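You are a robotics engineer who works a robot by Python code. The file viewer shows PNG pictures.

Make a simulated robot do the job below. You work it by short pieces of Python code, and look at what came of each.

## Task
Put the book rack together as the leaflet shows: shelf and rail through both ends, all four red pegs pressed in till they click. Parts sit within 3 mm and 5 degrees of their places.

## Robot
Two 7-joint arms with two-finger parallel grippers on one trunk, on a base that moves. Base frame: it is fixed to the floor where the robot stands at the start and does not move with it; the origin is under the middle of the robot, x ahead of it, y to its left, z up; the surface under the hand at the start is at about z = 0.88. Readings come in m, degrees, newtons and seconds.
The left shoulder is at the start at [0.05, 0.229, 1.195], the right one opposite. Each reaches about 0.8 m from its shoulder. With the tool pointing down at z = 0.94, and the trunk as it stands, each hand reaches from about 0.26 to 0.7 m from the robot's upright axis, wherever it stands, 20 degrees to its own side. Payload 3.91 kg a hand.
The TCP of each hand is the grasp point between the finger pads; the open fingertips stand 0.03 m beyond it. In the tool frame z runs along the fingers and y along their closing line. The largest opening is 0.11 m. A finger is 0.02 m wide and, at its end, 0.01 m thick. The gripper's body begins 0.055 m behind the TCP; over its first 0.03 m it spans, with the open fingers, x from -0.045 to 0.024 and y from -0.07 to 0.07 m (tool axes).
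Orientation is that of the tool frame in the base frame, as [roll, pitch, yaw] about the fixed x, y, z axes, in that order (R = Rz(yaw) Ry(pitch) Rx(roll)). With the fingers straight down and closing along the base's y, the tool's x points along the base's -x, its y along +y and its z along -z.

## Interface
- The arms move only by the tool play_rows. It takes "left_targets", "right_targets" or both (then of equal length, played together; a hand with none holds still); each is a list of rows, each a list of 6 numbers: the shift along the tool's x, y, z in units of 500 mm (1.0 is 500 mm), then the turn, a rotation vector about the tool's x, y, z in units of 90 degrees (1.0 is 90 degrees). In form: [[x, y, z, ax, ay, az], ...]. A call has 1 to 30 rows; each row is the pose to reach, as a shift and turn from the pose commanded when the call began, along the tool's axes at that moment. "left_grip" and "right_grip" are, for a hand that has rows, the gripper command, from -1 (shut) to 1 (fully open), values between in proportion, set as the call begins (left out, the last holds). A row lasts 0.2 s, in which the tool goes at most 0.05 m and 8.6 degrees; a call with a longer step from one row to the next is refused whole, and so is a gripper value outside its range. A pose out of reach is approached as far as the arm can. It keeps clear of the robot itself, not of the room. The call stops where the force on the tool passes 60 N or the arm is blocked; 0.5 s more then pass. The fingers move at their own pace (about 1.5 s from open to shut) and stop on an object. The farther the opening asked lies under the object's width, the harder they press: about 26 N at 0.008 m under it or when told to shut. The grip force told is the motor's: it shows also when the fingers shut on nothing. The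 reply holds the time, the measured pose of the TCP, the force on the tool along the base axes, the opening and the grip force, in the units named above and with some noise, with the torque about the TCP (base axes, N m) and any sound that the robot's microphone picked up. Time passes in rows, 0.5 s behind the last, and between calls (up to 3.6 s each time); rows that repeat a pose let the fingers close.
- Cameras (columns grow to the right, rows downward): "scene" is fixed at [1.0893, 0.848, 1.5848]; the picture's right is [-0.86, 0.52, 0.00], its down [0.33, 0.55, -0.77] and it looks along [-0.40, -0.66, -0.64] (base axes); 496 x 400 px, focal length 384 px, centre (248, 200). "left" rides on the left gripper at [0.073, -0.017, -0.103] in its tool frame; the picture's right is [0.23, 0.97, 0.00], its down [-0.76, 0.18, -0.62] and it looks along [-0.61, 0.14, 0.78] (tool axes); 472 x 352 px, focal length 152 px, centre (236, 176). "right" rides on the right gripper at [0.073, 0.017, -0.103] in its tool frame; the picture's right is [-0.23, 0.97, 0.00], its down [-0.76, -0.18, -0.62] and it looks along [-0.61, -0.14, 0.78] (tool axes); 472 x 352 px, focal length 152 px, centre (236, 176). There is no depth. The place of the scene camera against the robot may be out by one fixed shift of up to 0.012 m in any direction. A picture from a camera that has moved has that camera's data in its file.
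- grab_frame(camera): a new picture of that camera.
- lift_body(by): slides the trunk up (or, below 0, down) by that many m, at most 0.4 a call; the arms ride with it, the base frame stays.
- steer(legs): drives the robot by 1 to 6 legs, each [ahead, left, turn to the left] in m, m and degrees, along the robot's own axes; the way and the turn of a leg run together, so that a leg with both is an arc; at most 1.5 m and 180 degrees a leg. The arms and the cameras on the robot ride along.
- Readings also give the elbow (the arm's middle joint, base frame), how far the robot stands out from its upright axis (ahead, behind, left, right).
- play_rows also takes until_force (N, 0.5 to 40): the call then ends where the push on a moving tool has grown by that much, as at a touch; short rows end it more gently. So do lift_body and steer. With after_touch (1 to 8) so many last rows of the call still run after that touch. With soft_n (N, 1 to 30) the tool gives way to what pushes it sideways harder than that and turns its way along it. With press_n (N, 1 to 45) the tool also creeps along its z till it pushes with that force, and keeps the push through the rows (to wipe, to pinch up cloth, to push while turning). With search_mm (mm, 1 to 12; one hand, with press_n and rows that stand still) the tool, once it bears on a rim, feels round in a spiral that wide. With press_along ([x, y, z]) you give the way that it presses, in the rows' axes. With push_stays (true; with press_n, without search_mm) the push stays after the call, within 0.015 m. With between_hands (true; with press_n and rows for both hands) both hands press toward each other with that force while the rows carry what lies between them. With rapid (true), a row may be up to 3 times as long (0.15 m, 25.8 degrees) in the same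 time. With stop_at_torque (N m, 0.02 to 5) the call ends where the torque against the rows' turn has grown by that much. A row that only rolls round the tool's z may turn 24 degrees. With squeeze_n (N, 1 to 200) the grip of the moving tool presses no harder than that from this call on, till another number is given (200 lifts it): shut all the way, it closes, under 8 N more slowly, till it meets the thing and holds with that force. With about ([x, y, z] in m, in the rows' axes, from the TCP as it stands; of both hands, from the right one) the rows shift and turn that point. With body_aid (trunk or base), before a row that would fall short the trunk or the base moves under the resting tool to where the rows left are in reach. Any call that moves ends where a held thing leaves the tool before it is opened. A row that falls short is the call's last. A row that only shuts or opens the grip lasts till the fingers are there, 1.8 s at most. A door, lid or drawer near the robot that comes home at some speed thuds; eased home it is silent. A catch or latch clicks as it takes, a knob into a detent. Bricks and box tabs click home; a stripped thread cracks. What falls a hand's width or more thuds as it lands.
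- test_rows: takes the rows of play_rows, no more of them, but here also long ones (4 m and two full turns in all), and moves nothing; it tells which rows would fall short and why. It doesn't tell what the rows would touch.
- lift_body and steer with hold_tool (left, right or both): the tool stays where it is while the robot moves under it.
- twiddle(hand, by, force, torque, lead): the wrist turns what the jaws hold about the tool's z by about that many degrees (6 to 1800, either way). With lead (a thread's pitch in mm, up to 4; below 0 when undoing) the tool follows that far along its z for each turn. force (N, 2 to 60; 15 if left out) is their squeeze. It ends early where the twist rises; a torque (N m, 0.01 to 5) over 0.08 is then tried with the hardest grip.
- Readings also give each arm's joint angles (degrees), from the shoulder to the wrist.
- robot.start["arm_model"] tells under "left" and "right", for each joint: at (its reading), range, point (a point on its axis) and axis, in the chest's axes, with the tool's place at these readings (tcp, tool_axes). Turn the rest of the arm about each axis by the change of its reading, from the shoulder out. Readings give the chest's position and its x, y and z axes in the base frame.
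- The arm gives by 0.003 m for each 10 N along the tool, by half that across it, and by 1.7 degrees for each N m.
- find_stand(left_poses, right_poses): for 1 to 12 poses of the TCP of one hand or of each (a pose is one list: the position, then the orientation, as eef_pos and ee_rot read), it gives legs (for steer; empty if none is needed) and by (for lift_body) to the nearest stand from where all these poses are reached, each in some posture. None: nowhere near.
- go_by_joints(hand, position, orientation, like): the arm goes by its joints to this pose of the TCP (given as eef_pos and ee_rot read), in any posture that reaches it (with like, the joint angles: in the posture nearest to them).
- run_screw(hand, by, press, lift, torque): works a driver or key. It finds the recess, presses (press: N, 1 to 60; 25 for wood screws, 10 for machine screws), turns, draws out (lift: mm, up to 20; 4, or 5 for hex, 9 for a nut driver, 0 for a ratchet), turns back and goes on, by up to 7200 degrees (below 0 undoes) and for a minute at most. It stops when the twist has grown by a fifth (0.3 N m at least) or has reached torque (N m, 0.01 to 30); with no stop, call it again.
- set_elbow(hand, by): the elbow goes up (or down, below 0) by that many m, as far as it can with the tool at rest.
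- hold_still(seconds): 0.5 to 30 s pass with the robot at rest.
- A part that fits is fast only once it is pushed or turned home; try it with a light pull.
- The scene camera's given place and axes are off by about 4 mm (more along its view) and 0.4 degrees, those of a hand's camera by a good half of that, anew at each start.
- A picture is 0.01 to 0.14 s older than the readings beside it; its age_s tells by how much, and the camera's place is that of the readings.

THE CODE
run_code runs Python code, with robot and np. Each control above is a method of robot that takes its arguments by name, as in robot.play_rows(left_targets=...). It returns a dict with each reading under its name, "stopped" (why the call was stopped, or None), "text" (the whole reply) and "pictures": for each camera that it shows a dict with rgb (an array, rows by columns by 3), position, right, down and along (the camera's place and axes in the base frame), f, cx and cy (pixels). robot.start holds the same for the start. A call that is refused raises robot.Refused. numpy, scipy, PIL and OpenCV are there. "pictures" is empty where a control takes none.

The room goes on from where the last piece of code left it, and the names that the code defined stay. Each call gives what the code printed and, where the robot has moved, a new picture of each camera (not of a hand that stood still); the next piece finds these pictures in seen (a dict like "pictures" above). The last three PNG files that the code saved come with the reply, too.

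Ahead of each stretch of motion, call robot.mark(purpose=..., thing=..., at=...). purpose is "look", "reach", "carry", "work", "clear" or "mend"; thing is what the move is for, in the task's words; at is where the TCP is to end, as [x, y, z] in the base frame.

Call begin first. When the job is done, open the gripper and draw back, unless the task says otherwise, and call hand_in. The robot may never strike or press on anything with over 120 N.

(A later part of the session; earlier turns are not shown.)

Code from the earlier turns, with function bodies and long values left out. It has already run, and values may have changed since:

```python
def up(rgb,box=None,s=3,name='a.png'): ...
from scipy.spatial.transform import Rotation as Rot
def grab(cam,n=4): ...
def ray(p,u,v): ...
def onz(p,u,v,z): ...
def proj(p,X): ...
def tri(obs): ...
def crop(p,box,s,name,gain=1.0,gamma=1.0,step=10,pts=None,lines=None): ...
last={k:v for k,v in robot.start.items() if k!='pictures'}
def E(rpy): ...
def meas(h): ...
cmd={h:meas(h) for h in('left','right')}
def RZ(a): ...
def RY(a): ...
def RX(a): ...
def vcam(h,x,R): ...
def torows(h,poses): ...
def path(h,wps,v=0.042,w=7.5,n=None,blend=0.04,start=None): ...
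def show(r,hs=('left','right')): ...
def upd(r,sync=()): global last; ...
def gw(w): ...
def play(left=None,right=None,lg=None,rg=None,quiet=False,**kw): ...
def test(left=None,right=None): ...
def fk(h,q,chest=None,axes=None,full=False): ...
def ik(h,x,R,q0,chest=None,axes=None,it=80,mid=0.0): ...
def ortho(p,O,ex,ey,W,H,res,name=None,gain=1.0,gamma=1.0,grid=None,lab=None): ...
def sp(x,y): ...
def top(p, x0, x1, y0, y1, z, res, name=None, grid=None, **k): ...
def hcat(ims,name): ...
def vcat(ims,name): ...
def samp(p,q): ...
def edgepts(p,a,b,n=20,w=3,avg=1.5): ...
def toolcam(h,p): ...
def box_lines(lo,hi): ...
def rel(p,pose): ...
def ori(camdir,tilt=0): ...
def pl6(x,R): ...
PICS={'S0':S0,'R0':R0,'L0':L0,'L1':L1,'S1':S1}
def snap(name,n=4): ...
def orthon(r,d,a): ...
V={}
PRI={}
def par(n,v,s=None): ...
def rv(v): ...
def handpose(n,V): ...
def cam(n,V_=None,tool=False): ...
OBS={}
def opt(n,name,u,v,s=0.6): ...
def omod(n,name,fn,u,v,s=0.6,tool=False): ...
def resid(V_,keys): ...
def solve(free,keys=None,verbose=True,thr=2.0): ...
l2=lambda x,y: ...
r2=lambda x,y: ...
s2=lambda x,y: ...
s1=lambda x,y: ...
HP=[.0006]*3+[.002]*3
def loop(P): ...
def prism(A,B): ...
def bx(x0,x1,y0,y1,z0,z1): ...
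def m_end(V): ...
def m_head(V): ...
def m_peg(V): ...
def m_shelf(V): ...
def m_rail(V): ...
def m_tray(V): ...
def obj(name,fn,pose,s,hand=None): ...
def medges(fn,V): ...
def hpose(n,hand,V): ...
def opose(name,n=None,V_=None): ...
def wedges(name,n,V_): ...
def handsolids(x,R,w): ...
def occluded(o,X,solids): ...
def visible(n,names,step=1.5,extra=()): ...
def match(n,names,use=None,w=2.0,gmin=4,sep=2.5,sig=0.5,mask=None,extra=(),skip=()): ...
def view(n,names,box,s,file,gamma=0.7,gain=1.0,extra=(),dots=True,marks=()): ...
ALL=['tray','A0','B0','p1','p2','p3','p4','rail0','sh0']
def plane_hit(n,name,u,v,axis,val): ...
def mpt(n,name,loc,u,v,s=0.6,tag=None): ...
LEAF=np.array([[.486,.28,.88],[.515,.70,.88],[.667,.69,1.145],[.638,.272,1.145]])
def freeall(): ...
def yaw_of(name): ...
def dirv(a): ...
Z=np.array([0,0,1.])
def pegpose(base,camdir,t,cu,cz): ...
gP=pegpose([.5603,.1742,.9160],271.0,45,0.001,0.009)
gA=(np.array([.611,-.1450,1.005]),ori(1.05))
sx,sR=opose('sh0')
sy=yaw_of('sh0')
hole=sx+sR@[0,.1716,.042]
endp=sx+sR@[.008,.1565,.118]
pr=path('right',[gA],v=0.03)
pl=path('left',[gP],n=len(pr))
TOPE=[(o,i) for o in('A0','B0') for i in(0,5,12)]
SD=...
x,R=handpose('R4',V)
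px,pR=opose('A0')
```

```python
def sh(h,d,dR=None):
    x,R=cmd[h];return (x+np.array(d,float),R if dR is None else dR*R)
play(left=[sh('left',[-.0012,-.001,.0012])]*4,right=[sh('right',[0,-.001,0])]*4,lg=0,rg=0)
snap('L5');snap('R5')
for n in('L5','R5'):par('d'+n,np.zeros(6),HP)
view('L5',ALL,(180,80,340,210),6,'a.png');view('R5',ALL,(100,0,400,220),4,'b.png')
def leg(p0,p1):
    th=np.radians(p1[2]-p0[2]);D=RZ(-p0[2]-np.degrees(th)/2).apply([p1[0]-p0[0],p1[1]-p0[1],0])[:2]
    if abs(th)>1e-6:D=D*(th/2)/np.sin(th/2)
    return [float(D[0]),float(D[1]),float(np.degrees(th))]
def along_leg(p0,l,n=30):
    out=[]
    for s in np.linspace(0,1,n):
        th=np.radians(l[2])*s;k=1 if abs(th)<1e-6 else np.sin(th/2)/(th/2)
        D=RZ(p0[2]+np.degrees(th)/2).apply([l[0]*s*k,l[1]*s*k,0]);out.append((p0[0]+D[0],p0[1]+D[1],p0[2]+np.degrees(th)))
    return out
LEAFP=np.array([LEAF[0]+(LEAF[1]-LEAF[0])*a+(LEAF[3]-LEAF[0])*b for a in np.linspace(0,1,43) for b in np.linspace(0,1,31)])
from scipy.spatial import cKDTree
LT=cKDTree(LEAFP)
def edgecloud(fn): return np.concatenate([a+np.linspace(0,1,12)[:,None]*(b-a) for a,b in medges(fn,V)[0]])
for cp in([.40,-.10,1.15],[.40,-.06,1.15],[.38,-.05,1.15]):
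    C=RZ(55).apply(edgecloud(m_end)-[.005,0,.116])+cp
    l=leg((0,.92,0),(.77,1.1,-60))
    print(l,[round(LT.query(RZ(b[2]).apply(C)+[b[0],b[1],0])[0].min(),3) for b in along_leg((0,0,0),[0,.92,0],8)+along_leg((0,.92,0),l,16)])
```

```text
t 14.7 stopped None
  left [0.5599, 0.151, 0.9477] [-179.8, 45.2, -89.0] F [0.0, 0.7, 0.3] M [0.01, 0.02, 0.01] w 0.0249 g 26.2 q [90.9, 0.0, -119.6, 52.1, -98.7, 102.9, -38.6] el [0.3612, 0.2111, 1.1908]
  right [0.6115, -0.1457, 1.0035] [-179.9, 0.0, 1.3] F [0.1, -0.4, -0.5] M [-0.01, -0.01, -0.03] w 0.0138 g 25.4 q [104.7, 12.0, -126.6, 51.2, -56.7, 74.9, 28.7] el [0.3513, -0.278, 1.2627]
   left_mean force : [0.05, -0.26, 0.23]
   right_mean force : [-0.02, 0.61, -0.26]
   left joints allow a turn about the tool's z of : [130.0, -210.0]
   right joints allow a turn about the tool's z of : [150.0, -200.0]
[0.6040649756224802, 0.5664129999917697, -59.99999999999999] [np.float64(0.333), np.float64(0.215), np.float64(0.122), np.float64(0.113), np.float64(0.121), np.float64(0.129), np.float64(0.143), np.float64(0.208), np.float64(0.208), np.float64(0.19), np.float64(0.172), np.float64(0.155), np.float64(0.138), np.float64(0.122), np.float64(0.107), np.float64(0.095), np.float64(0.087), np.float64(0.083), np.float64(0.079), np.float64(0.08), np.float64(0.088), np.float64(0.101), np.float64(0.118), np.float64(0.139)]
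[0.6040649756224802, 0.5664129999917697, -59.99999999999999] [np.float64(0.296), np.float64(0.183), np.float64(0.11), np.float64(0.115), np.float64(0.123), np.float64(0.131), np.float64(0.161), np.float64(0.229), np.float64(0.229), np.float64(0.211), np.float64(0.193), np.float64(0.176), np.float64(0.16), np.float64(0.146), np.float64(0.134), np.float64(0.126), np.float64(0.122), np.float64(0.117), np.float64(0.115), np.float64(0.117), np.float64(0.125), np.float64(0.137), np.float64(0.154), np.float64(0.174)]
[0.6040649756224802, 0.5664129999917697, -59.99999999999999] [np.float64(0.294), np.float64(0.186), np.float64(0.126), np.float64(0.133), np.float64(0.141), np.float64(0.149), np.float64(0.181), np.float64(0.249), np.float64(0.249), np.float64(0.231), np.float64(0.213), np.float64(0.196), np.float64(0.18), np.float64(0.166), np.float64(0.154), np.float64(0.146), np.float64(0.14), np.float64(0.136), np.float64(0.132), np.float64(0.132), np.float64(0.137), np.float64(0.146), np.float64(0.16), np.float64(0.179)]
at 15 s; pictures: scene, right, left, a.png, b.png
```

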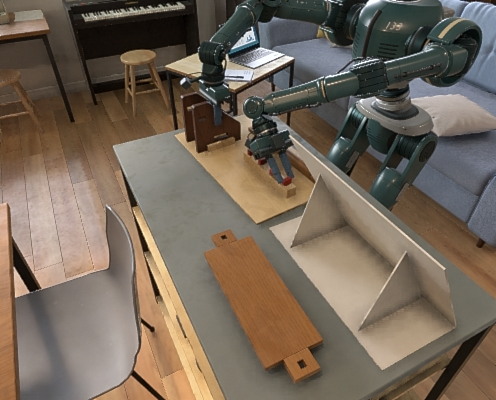

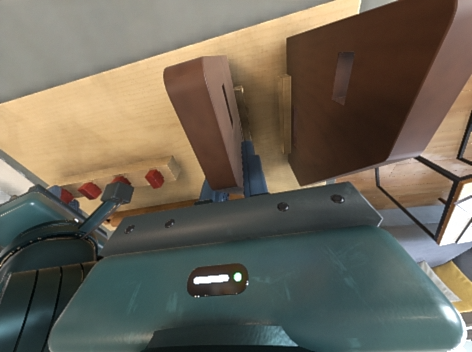

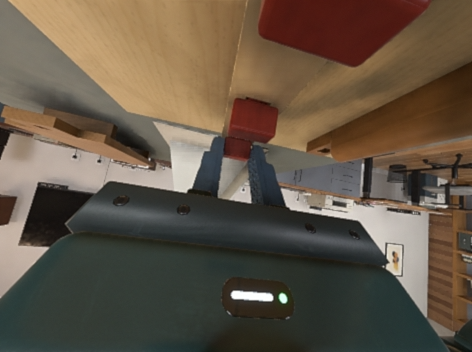

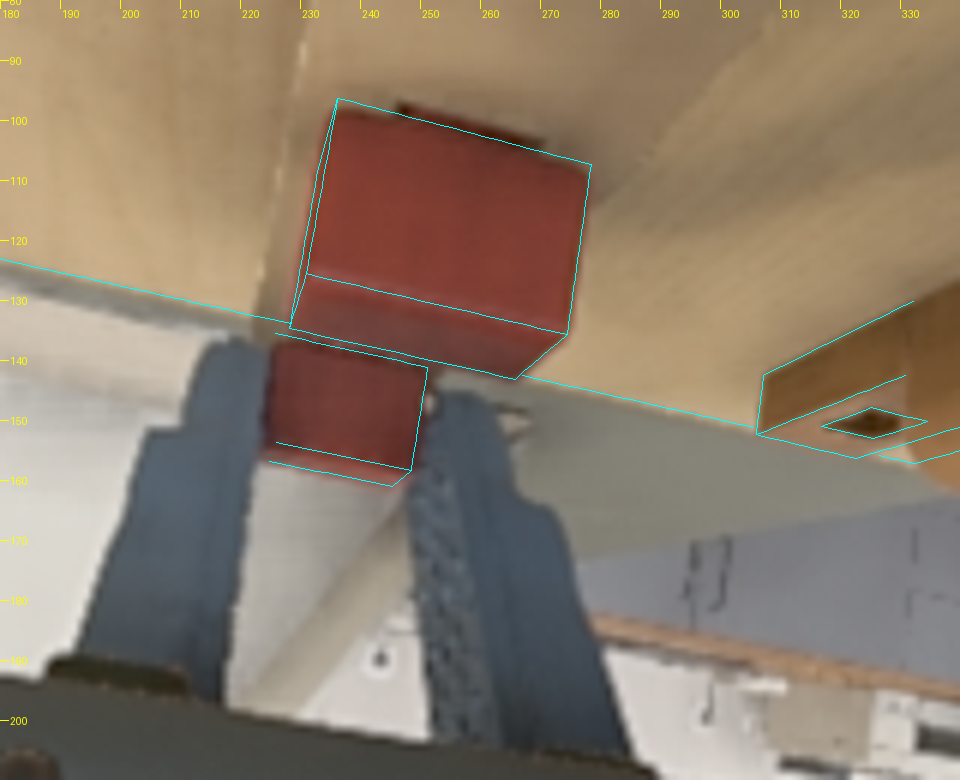

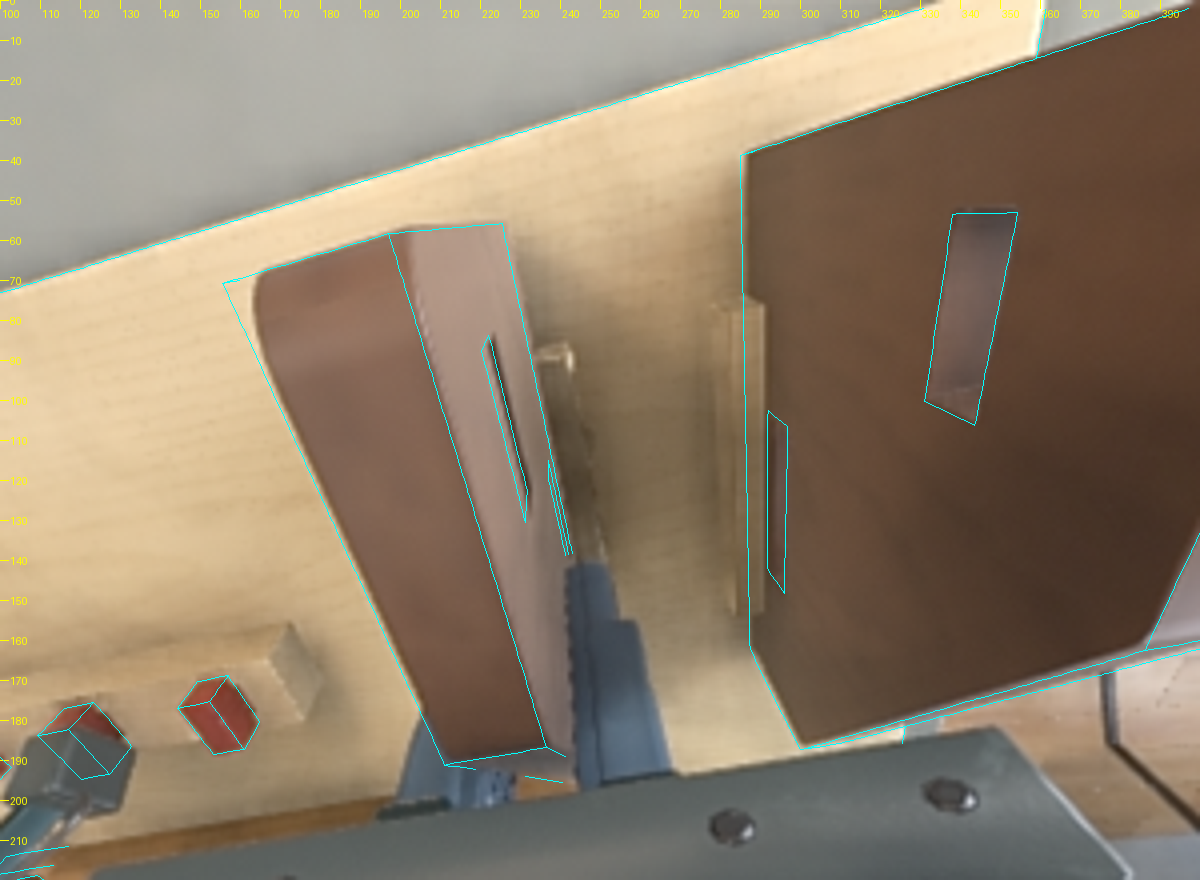

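```python
for w in(2,1.5):
    match('L5',ALL,use=['tray','p2','rail0','sh0'],w=w,skip=[('p1',4),('p2',4)])
    match('R5',ALL,use=['tray','B0','p4'],w=w,skip=TOPE+[('B0',15)],mask=lambda u,v:not(u<135 and v>170),gmin=2.5,sig=0.7)
    solve(['dL5','dR5'],[k for k in OBS if k[0] in('L5','R5')],verbose=False)
def attach(new,old,n,fn,s):
    hand=PICS[n]['h'];x,R=handpose(n,V);ox,oR=opose(old,n)
    obj(new,fn,np.r_[R.T@(ox-x),Rot.from_matrix(R.T@oR).as_rotvec()],s,hand);print(new,V['o'+new])
attach('A1','A0','R5',m_end,[.001,.001,.001,.005,.005,.005]);attach('q1','p1','L5',m_peg,[.001,.001,.001,.02,.02,.02])
pl=path('left',[sh('left',[0,0,.075]),([.43,.30,1.07],ori(225,45))],blend=0.03)
pr=path('right',[sh('right',[0,0,.11]),([.39,-.06,1.15],ori(55))],blend=0.04)
r=test(left=pl+[pl[-1]]*max(0,len(pr)-len(pl)),right=pr+[pr[-1]]*max(0,len(pl)-len(pr)))
if 'every row' in r['text']:
    robot.mark(purpose='carry',thing='first end and a red peg, to the shelf',at=[.853,.66,1.0])
    play(left=pl,right=pr)
    snap('L6');snap('R6');snap('S6')
    for n in('L6','R6'):par('d'+n,np.zeros(6),HP)
    view('L6',['q1'],(200,90,280,180),12,'a.png');view('R6',['A1'],(100,0,400,220),4,'b.png');view('S6',['A1','q1'],(230,20,380,170),8,'c.png')
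```

```text
A1 [-0.0047 -0.0007  0.1156 -3.1368 -0.0041  0.0013]
q1 [ 0.0058 -0.0005  0.0376  1.7631 -1.7524 -0.735 ]
every row is in reach
t 17.6 stopped None
  left [0.4306, 0.3, 1.0712] [-179.9, 45.3, -134.9] F [0.0, -0.1, 0.6] M [0.0, 0.01, 0.01] w 0.0249 g 26.1 q [124.9, 53.0, -126.9, 131.7, -119.5, 93.4, -58.8] el [0.2203, 0.4669, 1.2997]
  right [0.3909, -0.0598, 1.146] [-179.9, -0.2, 55.1] F [0.5, 0.3, -2.8] M [0.0, 0.0, -0.04] w 0.0138 g 26.2 q [130.4, 23.7, -111.0, 104.4, -54.7, 79.8, 15.6] el [0.2791, -0.3369, 1.3805]
   left joints allow a turn about the tool's z of : [120.0, -240.0]
   right joints allow a turn about the tool's z of : [180.0, -200.0]
at 18 s; pictures: scene, right, left, a.png, b.png, c.png
```

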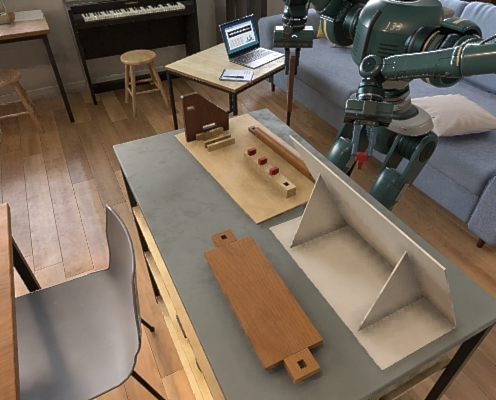

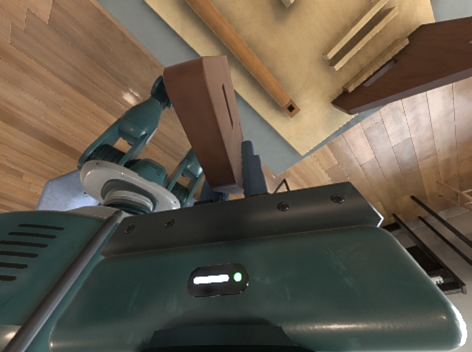

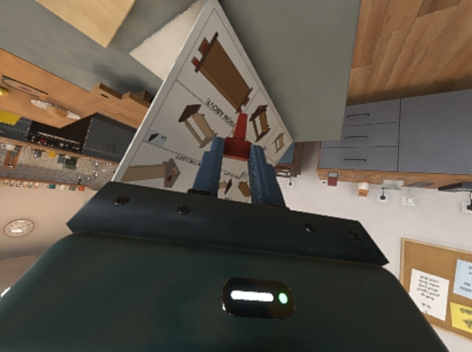

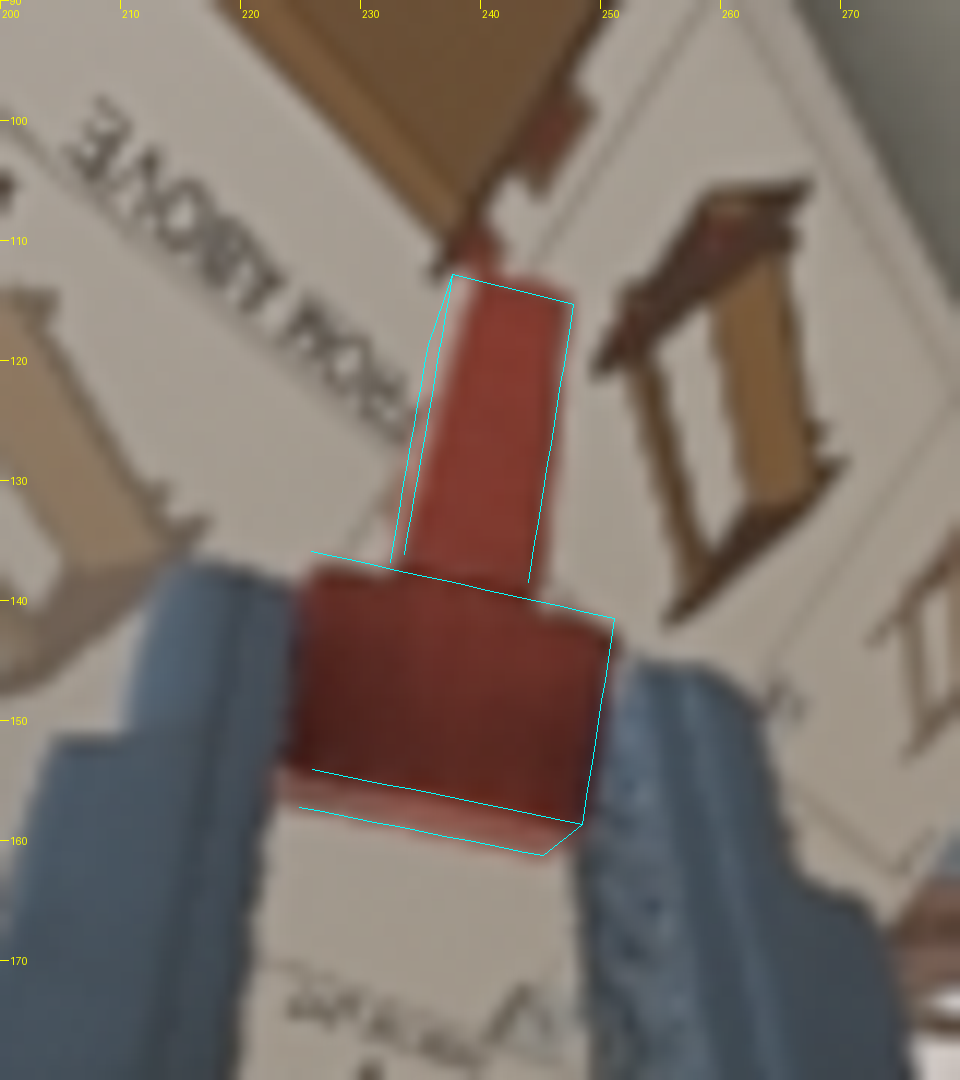

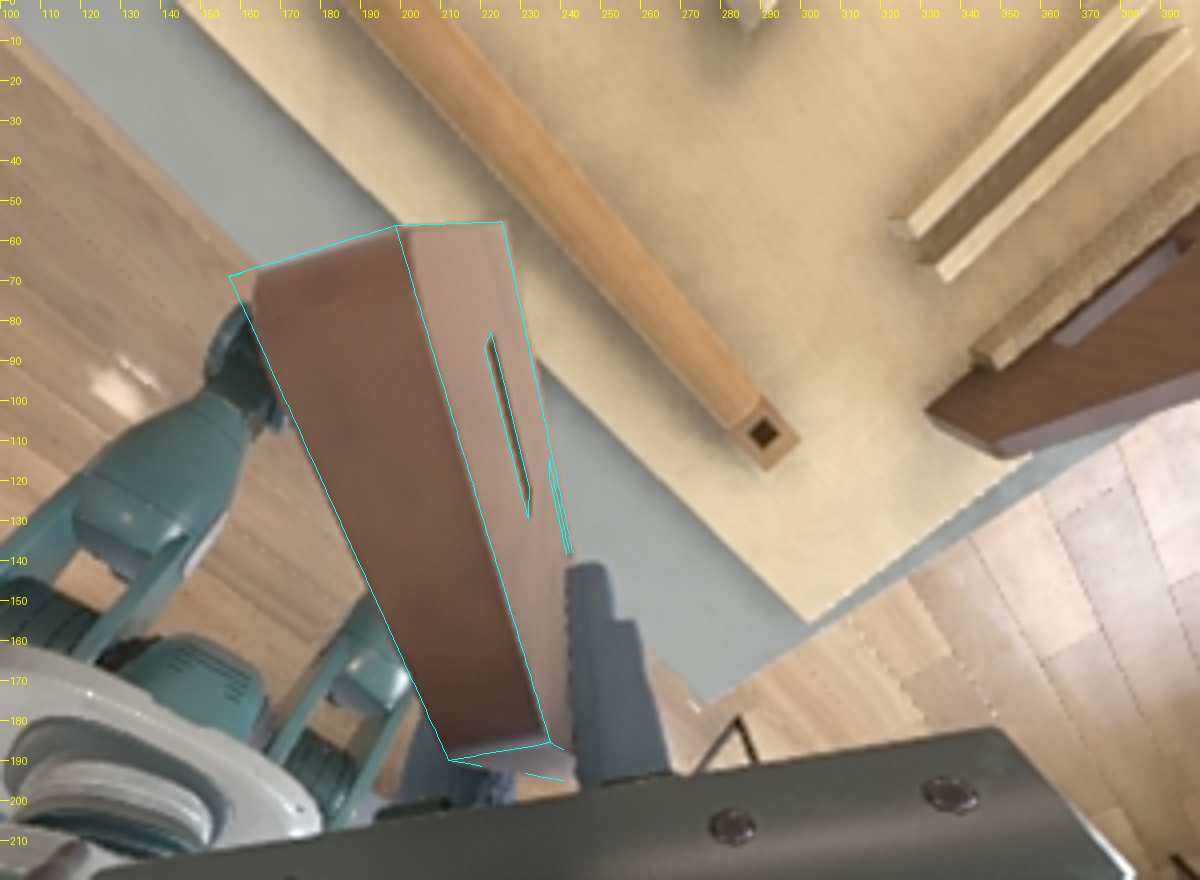

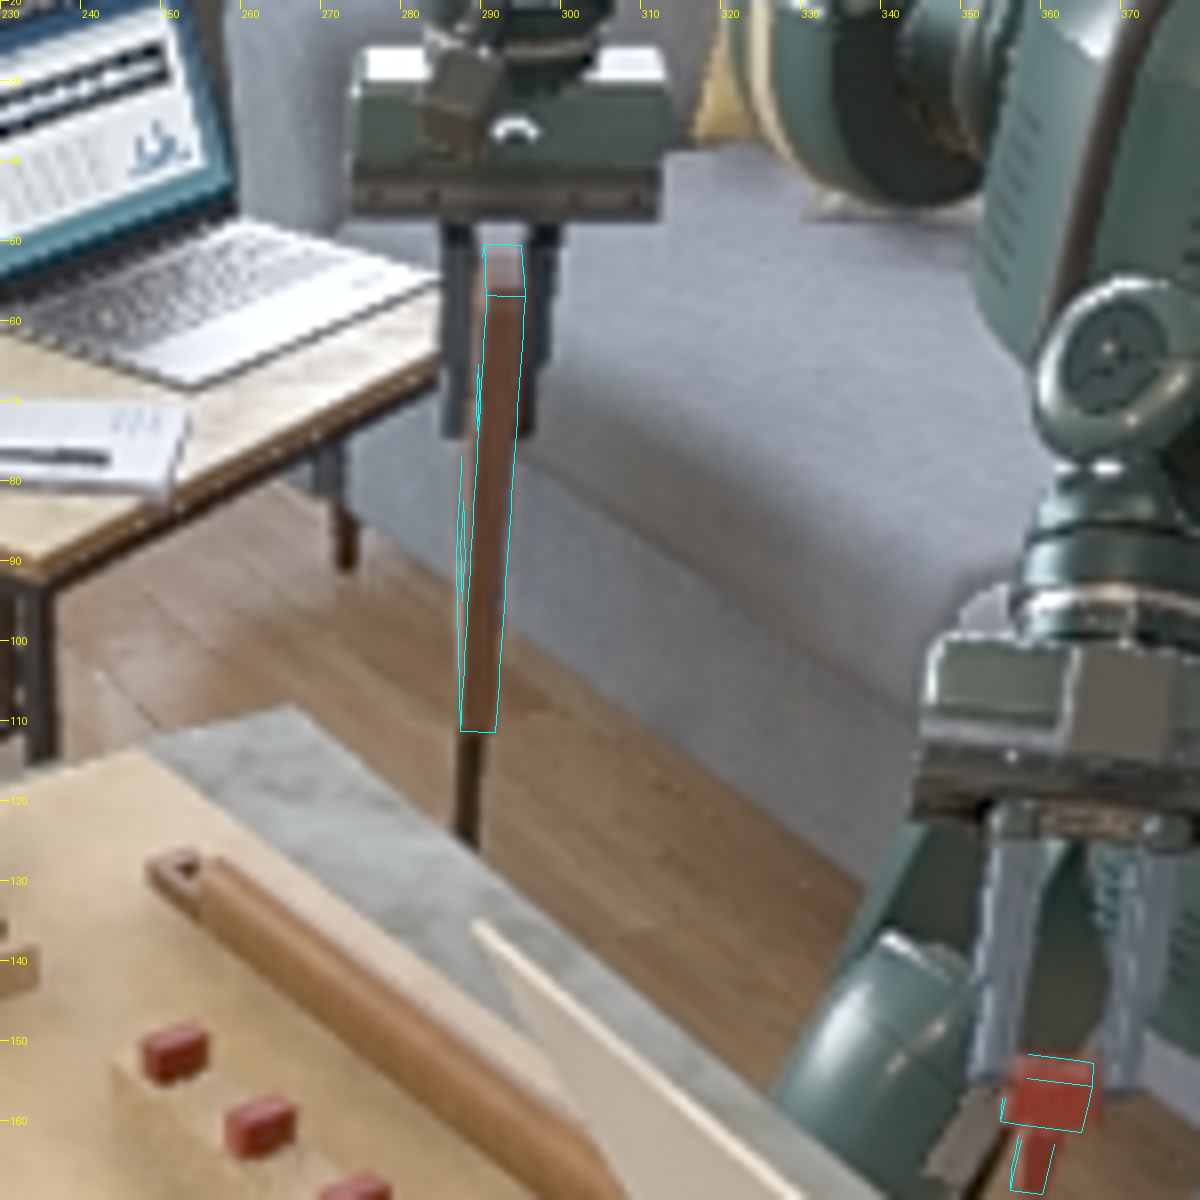

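```python
print(onz(cam('L2'),468,174,0),onz(cam('L2'),411,186,0),onz(cam('L2'),432,191,0),onz(cam('S0'),479,247,0))
hcat([top(cam('L2'),-1,1.6,-0.2,2.4,0,0.003,grid=0.2,gamma=0.7),top(cam('L3'),-1,1.6,-0.2,2.4,0,0.003,grid=0.2,gamma=0.7)],'a.png')
vcat([top(cam(p),0.32,0.56,0.2,0.78,0.88,0.0004,grid=0.02,gamma=0.8) for p in ('L2','L6')],'b.png')
print(last['stands out'],last['robot x, y, heading'])
```

```text
[-1.9182  1.7543  0.    ] [-1.5235  1.9917  0.    ] [-1.8546  2.1222  0.    ] [-0.7569  0.2569  0.    ]
[0.473, 0.295, 0.536, 0.4] [0.0016, 0.0033, -0.2]
at 18 s; pictures: a.png, b.png
```

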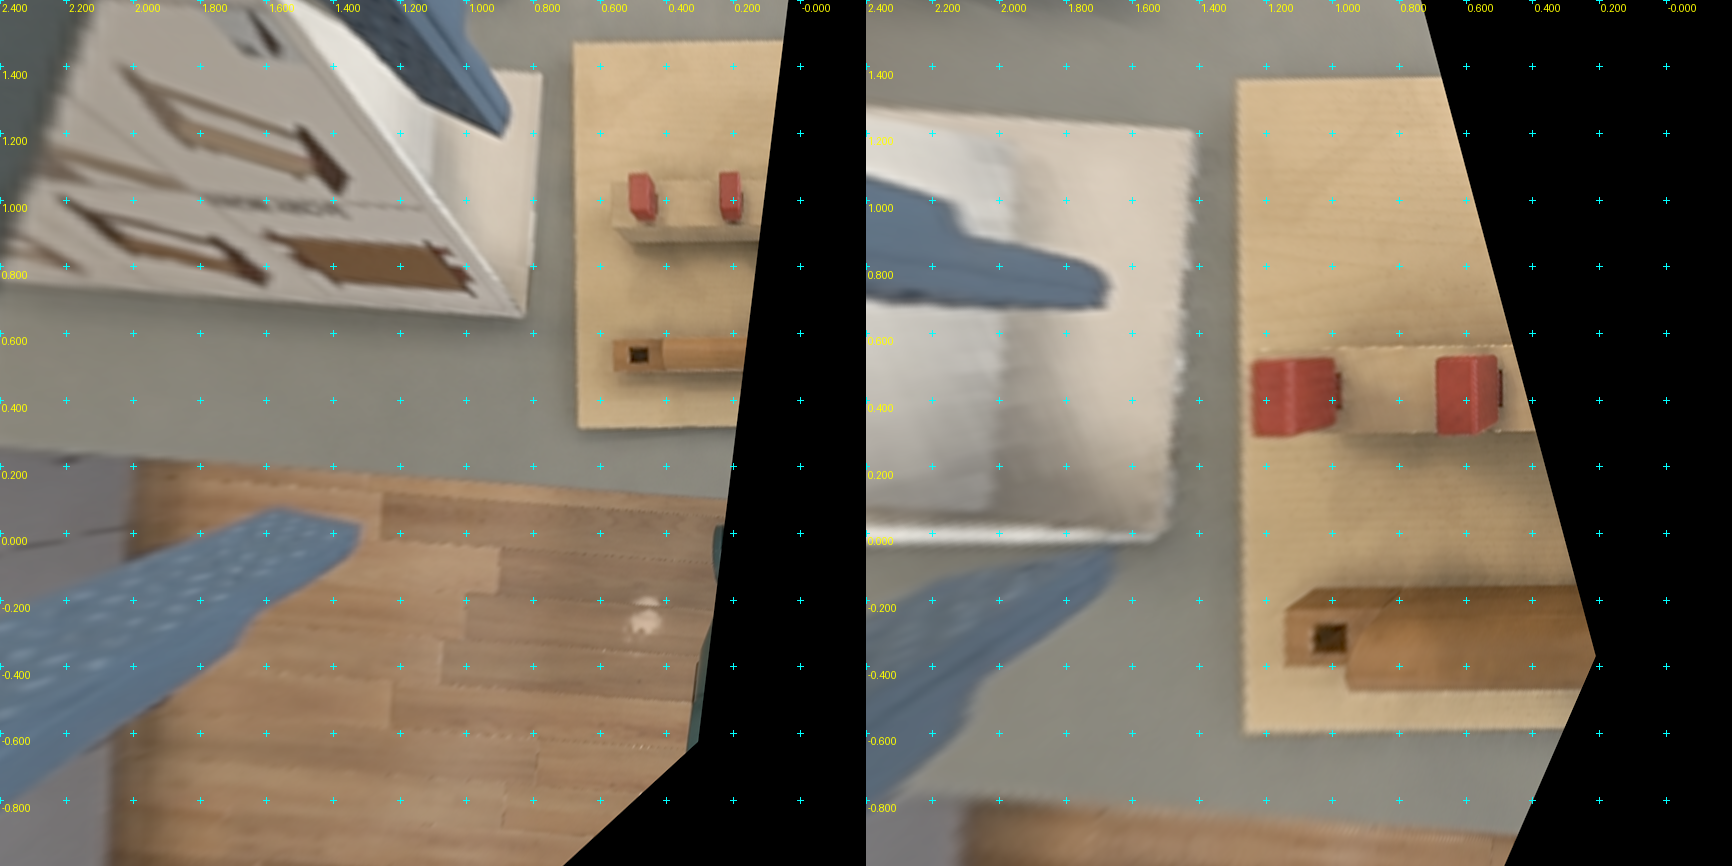

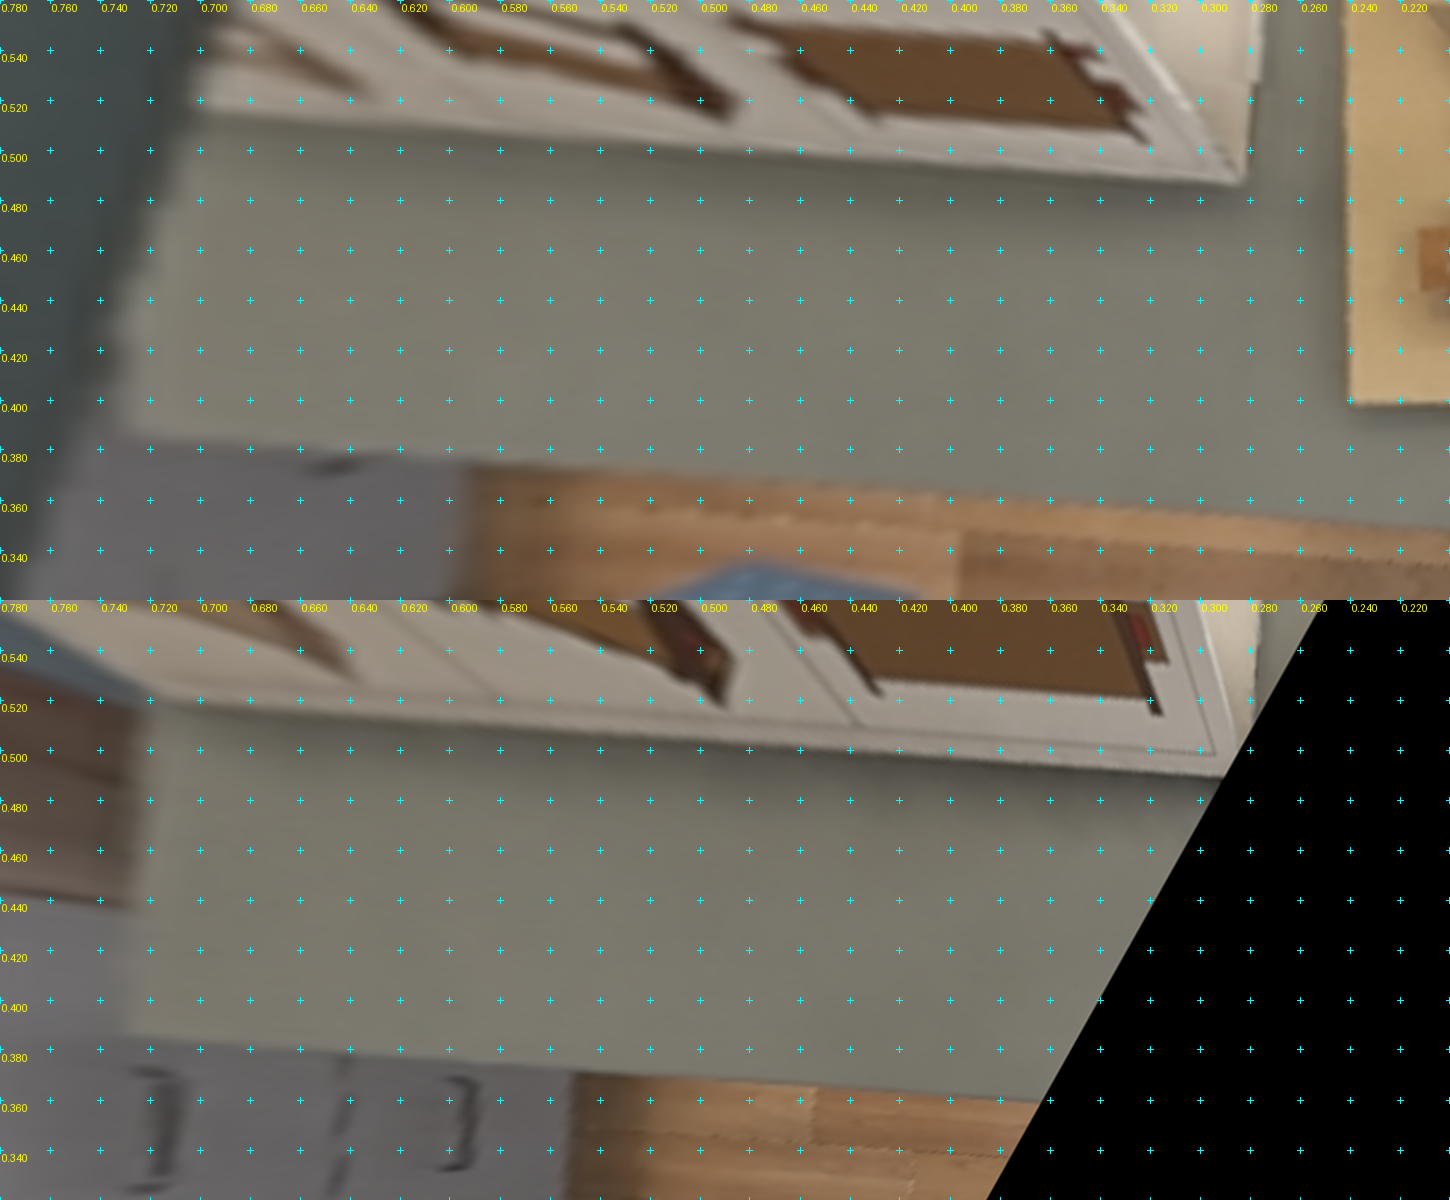

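```python
def chestT(): return np.array(last['chest position']),Rot.from_matrix(np.array(last['chest axes']).T)
def drive(legs,**kw):
    off={h:(meas(h)[1].inv().apply(cmd[h][0]-meas(h)[0]),meas(h)[1].inv()*cmd[h][1]) for h in cmd}
    r=robot.steer(legs=legs,**kw);upd(r)
    for h in cmd:
        x,R=meas(h);cmd[h]=(x+R.apply(off[h][0]),R*off[h][1])
    show(r);print(r['robot x, y, heading'],r['chest position'],r['chest axes'],r['stands out']);return r
robot.mark(purpose='carry',thing='first end and a red peg, to the shelf',at=[.853,.66,1.0])
r=drive([[0,.92,0],leg((0,.92,0),(.77,1.1,-60))])
```

```text
t 31.2 stopped None
  left [1.2548, 0.8578, 1.072] [-180.0, 45.2, 164.9] F [-0.1, -0.4, -0.9] M [-0.04, 0.0, -0.01] w 0.0249 g 26.7 q [124.9, 52.9, -126.8, 131.8, -119.4, 93.5, -58.8] el [1.2967, 1.1223, 1.3009]
  right [0.9228, 0.7115, 1.1464] [-179.8, 0.0, -5.3] F [-0.1, -0.5, -1.7] M [-0.02, 0.03, 0.01] w 0.0138 g 25.4 q [130.4, 23.7, -111.0, 104.4, -54.8, 79.8, 15.6] el [0.6229, 0.6726, 1.3781]
   cut short : leg 2
[0.7807, 1.0817, -60.2] [0.7811, 1.0818, 1.1953] [[0.4963, -0.8682, -0.0003], [0.8682, 0.4963, -0.0002], [0.0003, -0.0001, 1.0]] [0.473, 0.295, 0.536, 0.4]
at 31 s; pictures: scene, right, left
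```

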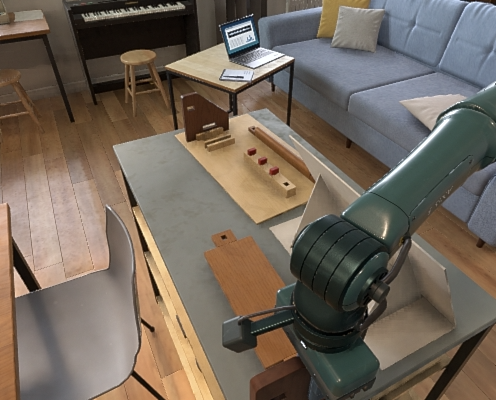

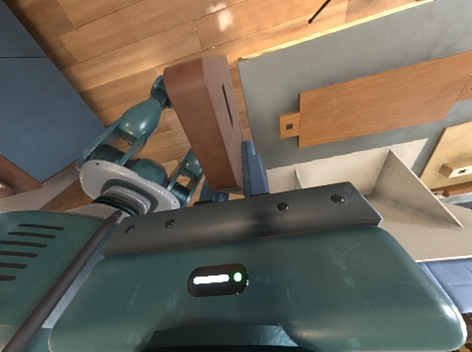

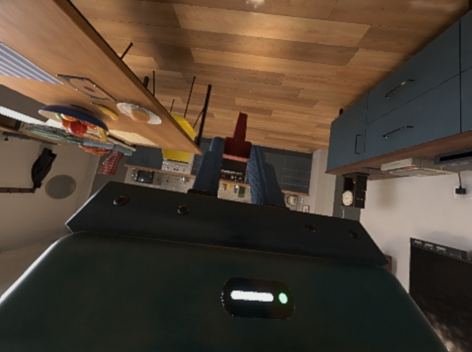

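```python
print(r['text'][-700:])
def snaps(k,which='LRS',n=4):
    for c in which:
        snap(c+str(k),n)
        if c!='S':par('d'+c+str(k),np.zeros(6),HP)
snaps(7)
view('R7',['A1','sh0','tray'],(150,20,472,220),5,'a.png');view('S7',['A1','sh0'],(190,200,400,400),5,'b.png');view('L7',['q1'],(200,90,280,180),10,'c.png')
```

```text
inger_force: 26.7
left_joint angles: [124.9, 52.9, -126.8, 131.8, -119.4, 93.5, -58.8]
left_elbow: [1.2967, 1.1223, 1.3009]
right_eef_pos: [0.9228, 0.7115, 1.1464]
right_ee_rot: [-179.8, 0.0, -5.3]
right_wrist_force: [-0.1, -0.5, -1.7]
right_moment: [-0.02, 0.03, 0.01]
right_width: 0.0138
right_finger_force: 25.4
right_joint angles: [130.4, 23.7, -111.0, 104.4, -54.8, 79.8, 15.6]
right_elbow: [0.6229, 0.6726, 1.3781]
trunk travel left (down, up): [-0.414, 0.089]
robot x, y, heading: [0.7807, 1.0817, -60.2]
stands out: [0.473, 0.295, 0.536, 0.4]
chest position: [0.7811, 1.0818, 1.1953]
chest axes: [[0.4963, -0.8682, -0.0003], [0.8682, 0.4963, -0.0002], [0.0003, -0.0001, 1.0]]
cut short: leg 2
at 31 s; pictures: a.png, b.png, c.png
```

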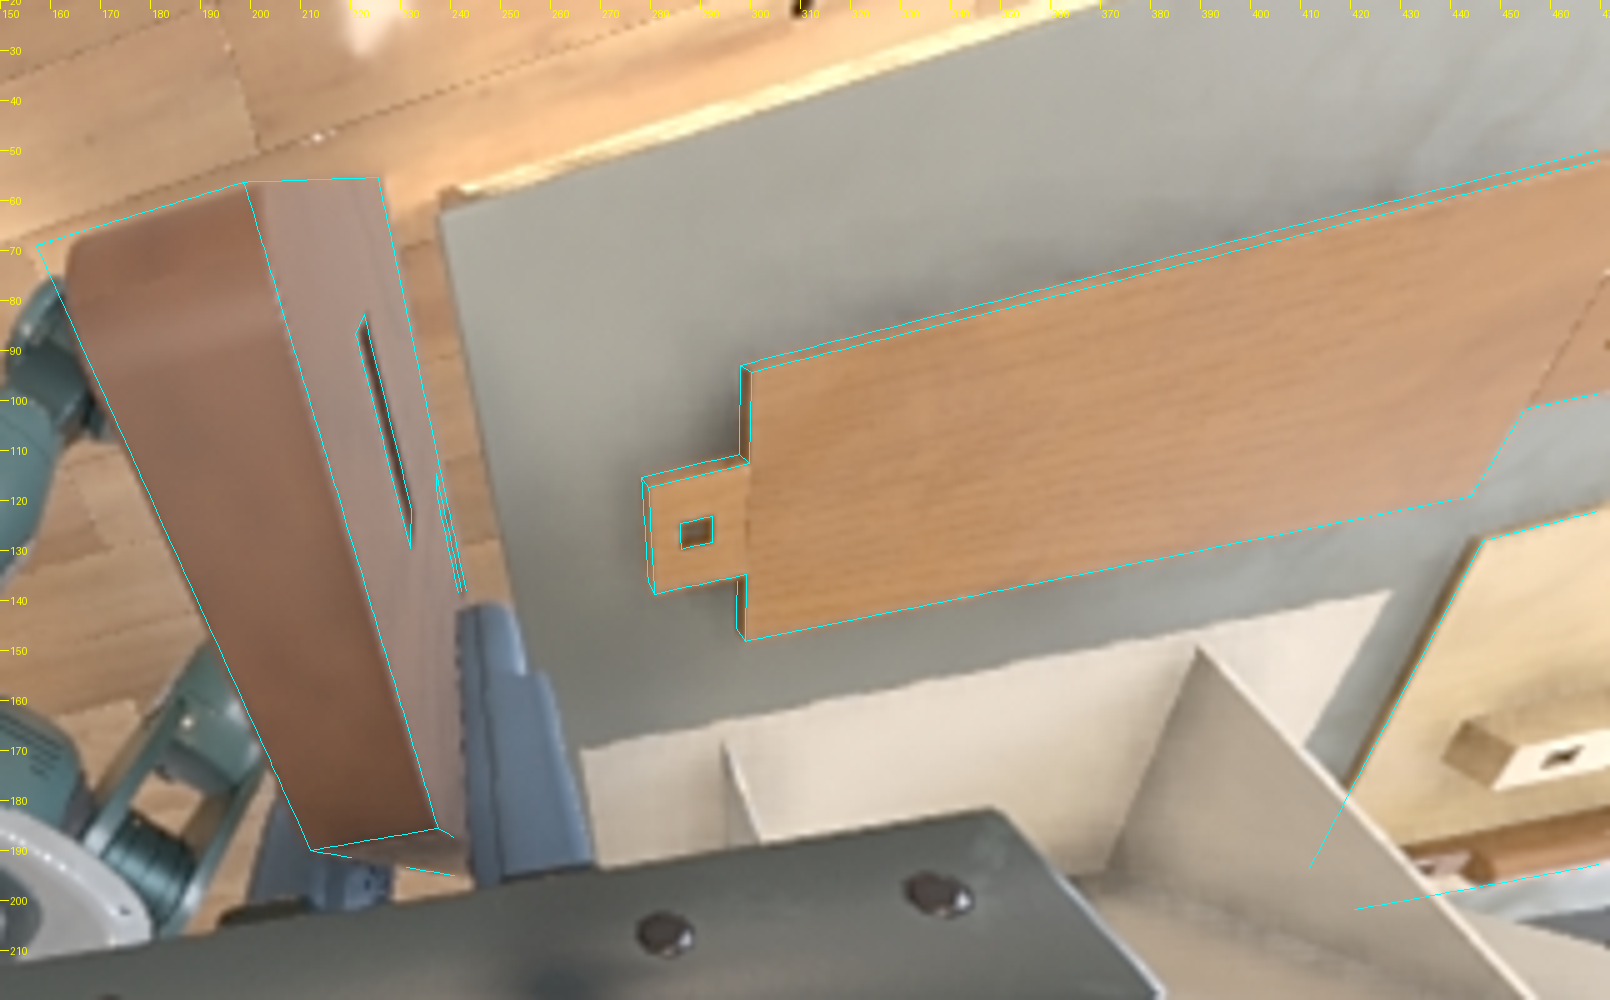

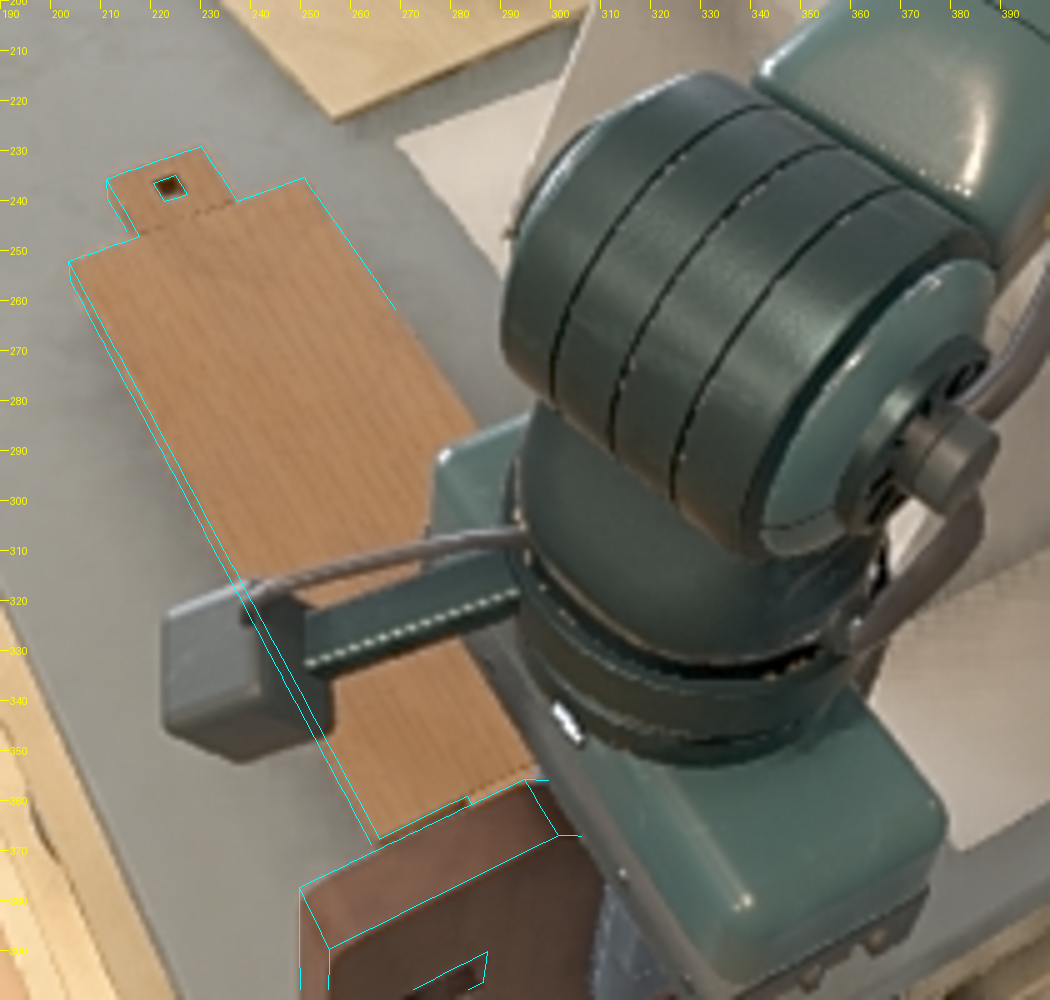

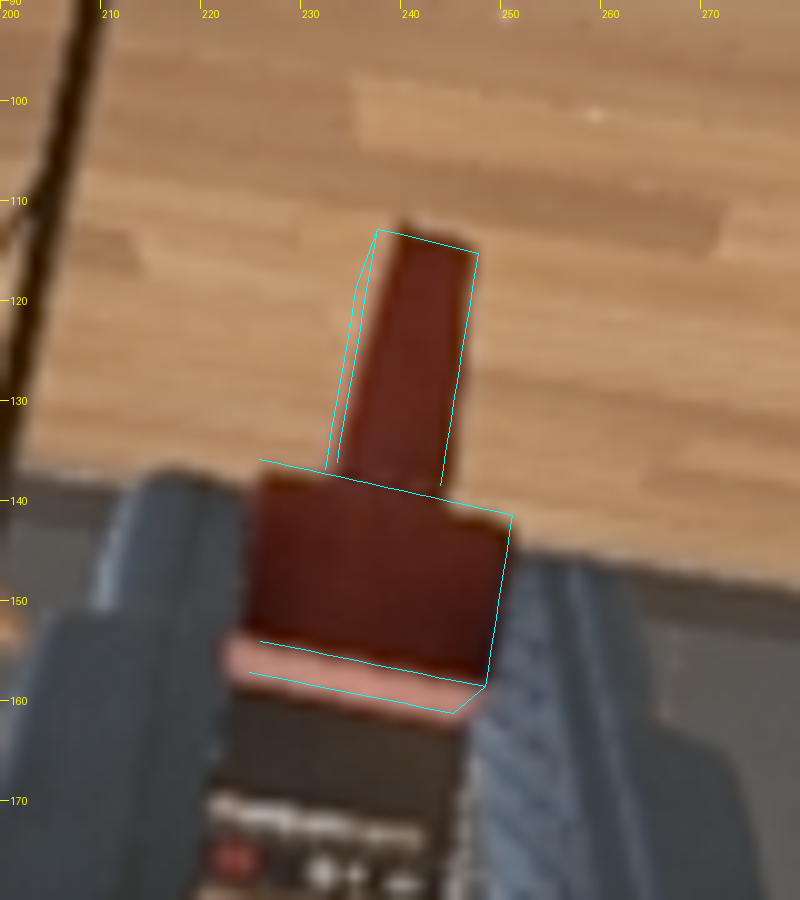

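```python
def aim(h,x,R):
    """command that should give this measured pose"""
    mx,mR=meas(h);cx,cR=cmd[h];return (np.asarray(x)+cx-mx,R*mR.inv()*cR)
def hand_for(name,x,R):
    """tool pose that puts held object at world pose x,R(matrix)"""
    z=V['o'+name];hR=R@rv(z[3:]).T;return np.asarray(x)-hR@z[:3],Rot.from_matrix(hR)
for w in(2,1.5):
    match('R7',['A1','sh0'],use=['sh0'],w=w);solve(['dR7','osh0'],[k for k in OBS if k[1]=='sh0'],verbose=False)
sx,sR=opose('sh0');sy=yaw_of('sh0');sR=RZ(sy).as_matrix();print(sx,sy)
tA=hand_for('A1',sx+sR@[.004,.207,.004],sR);print(tA[0],tA[1].as_euler('xyz',degrees=True))
tP=hand_for('q1',sx+sR@[0,.272,.082],RZ(sy+180).as_matrix());print(tP[0],tP[1].as_euler('xyz',degrees=True))
a=aim('right',*tA)
pr=path('right',[(a[0]+[0,0.004,.06],a[1]),a],v=0.03);pl=path('left',[aim('left',*tP)])
r=test(left=pl,right=pr+[pr[-1]]*(len(pl)-len(pr)))
if 'every row' in r['text']:
    robot.mark(purpose='carry',thing="first end onto the shelf's left tenon",at=tA[0].tolist())
    play(left=pl,right=pr);snaps(8,n=6)
    view('L8',['A1','sh0','q1'],(150,70,330,200),9,'a.png',gamma=0.55);view('R8',['A1','sh0'],(200,20,472,200),6,'b.png');view('S8',['A1','sh0','q1'],(240,290,400,400),8,'c.png')
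```

```text
[0.8264 0.4442 0.88  ] -4.973447143099312
[0.8531 0.6495 0.9996] [179.7273   0.0492  -4.8251]
[0.8522 0.7376 0.9927] [-179.999    45.2581   85.3781]
every row is in reach
t 34.5 stopped None
  left [0.8532, 0.7386, 0.9877] [179.5, 45.1, 85.1] F [-0.2, 0.2, 0.3] M [0.0, -0.04, 0.03] w 0.0249 g 26.1 q [105.7, -2.9, -114.4, 124.3, -139.7, 69.6, -68.8] el [1.1261, 0.8737, 1.2699]
  right [0.8527, 0.6506, 1.0001] [179.7, 0.2, -4.7] F [-0.4, -0.4, -1.7] M [0.01, 0.05, 0.01] w 0.0138 g 25.4 q [118.2, 36.3, -125.0, 113.9, -75.4, 66.2, 12.1] el [0.5736, 0.6375, 1.3099]
   left joints allow a turn about the tool's z of : [80.0, -290.0]
   right joints allow a turn about the tool's z of : [170.0, -180.0]
at 34 s; pictures: scene, right, left, a.png, b.png, c.png
```

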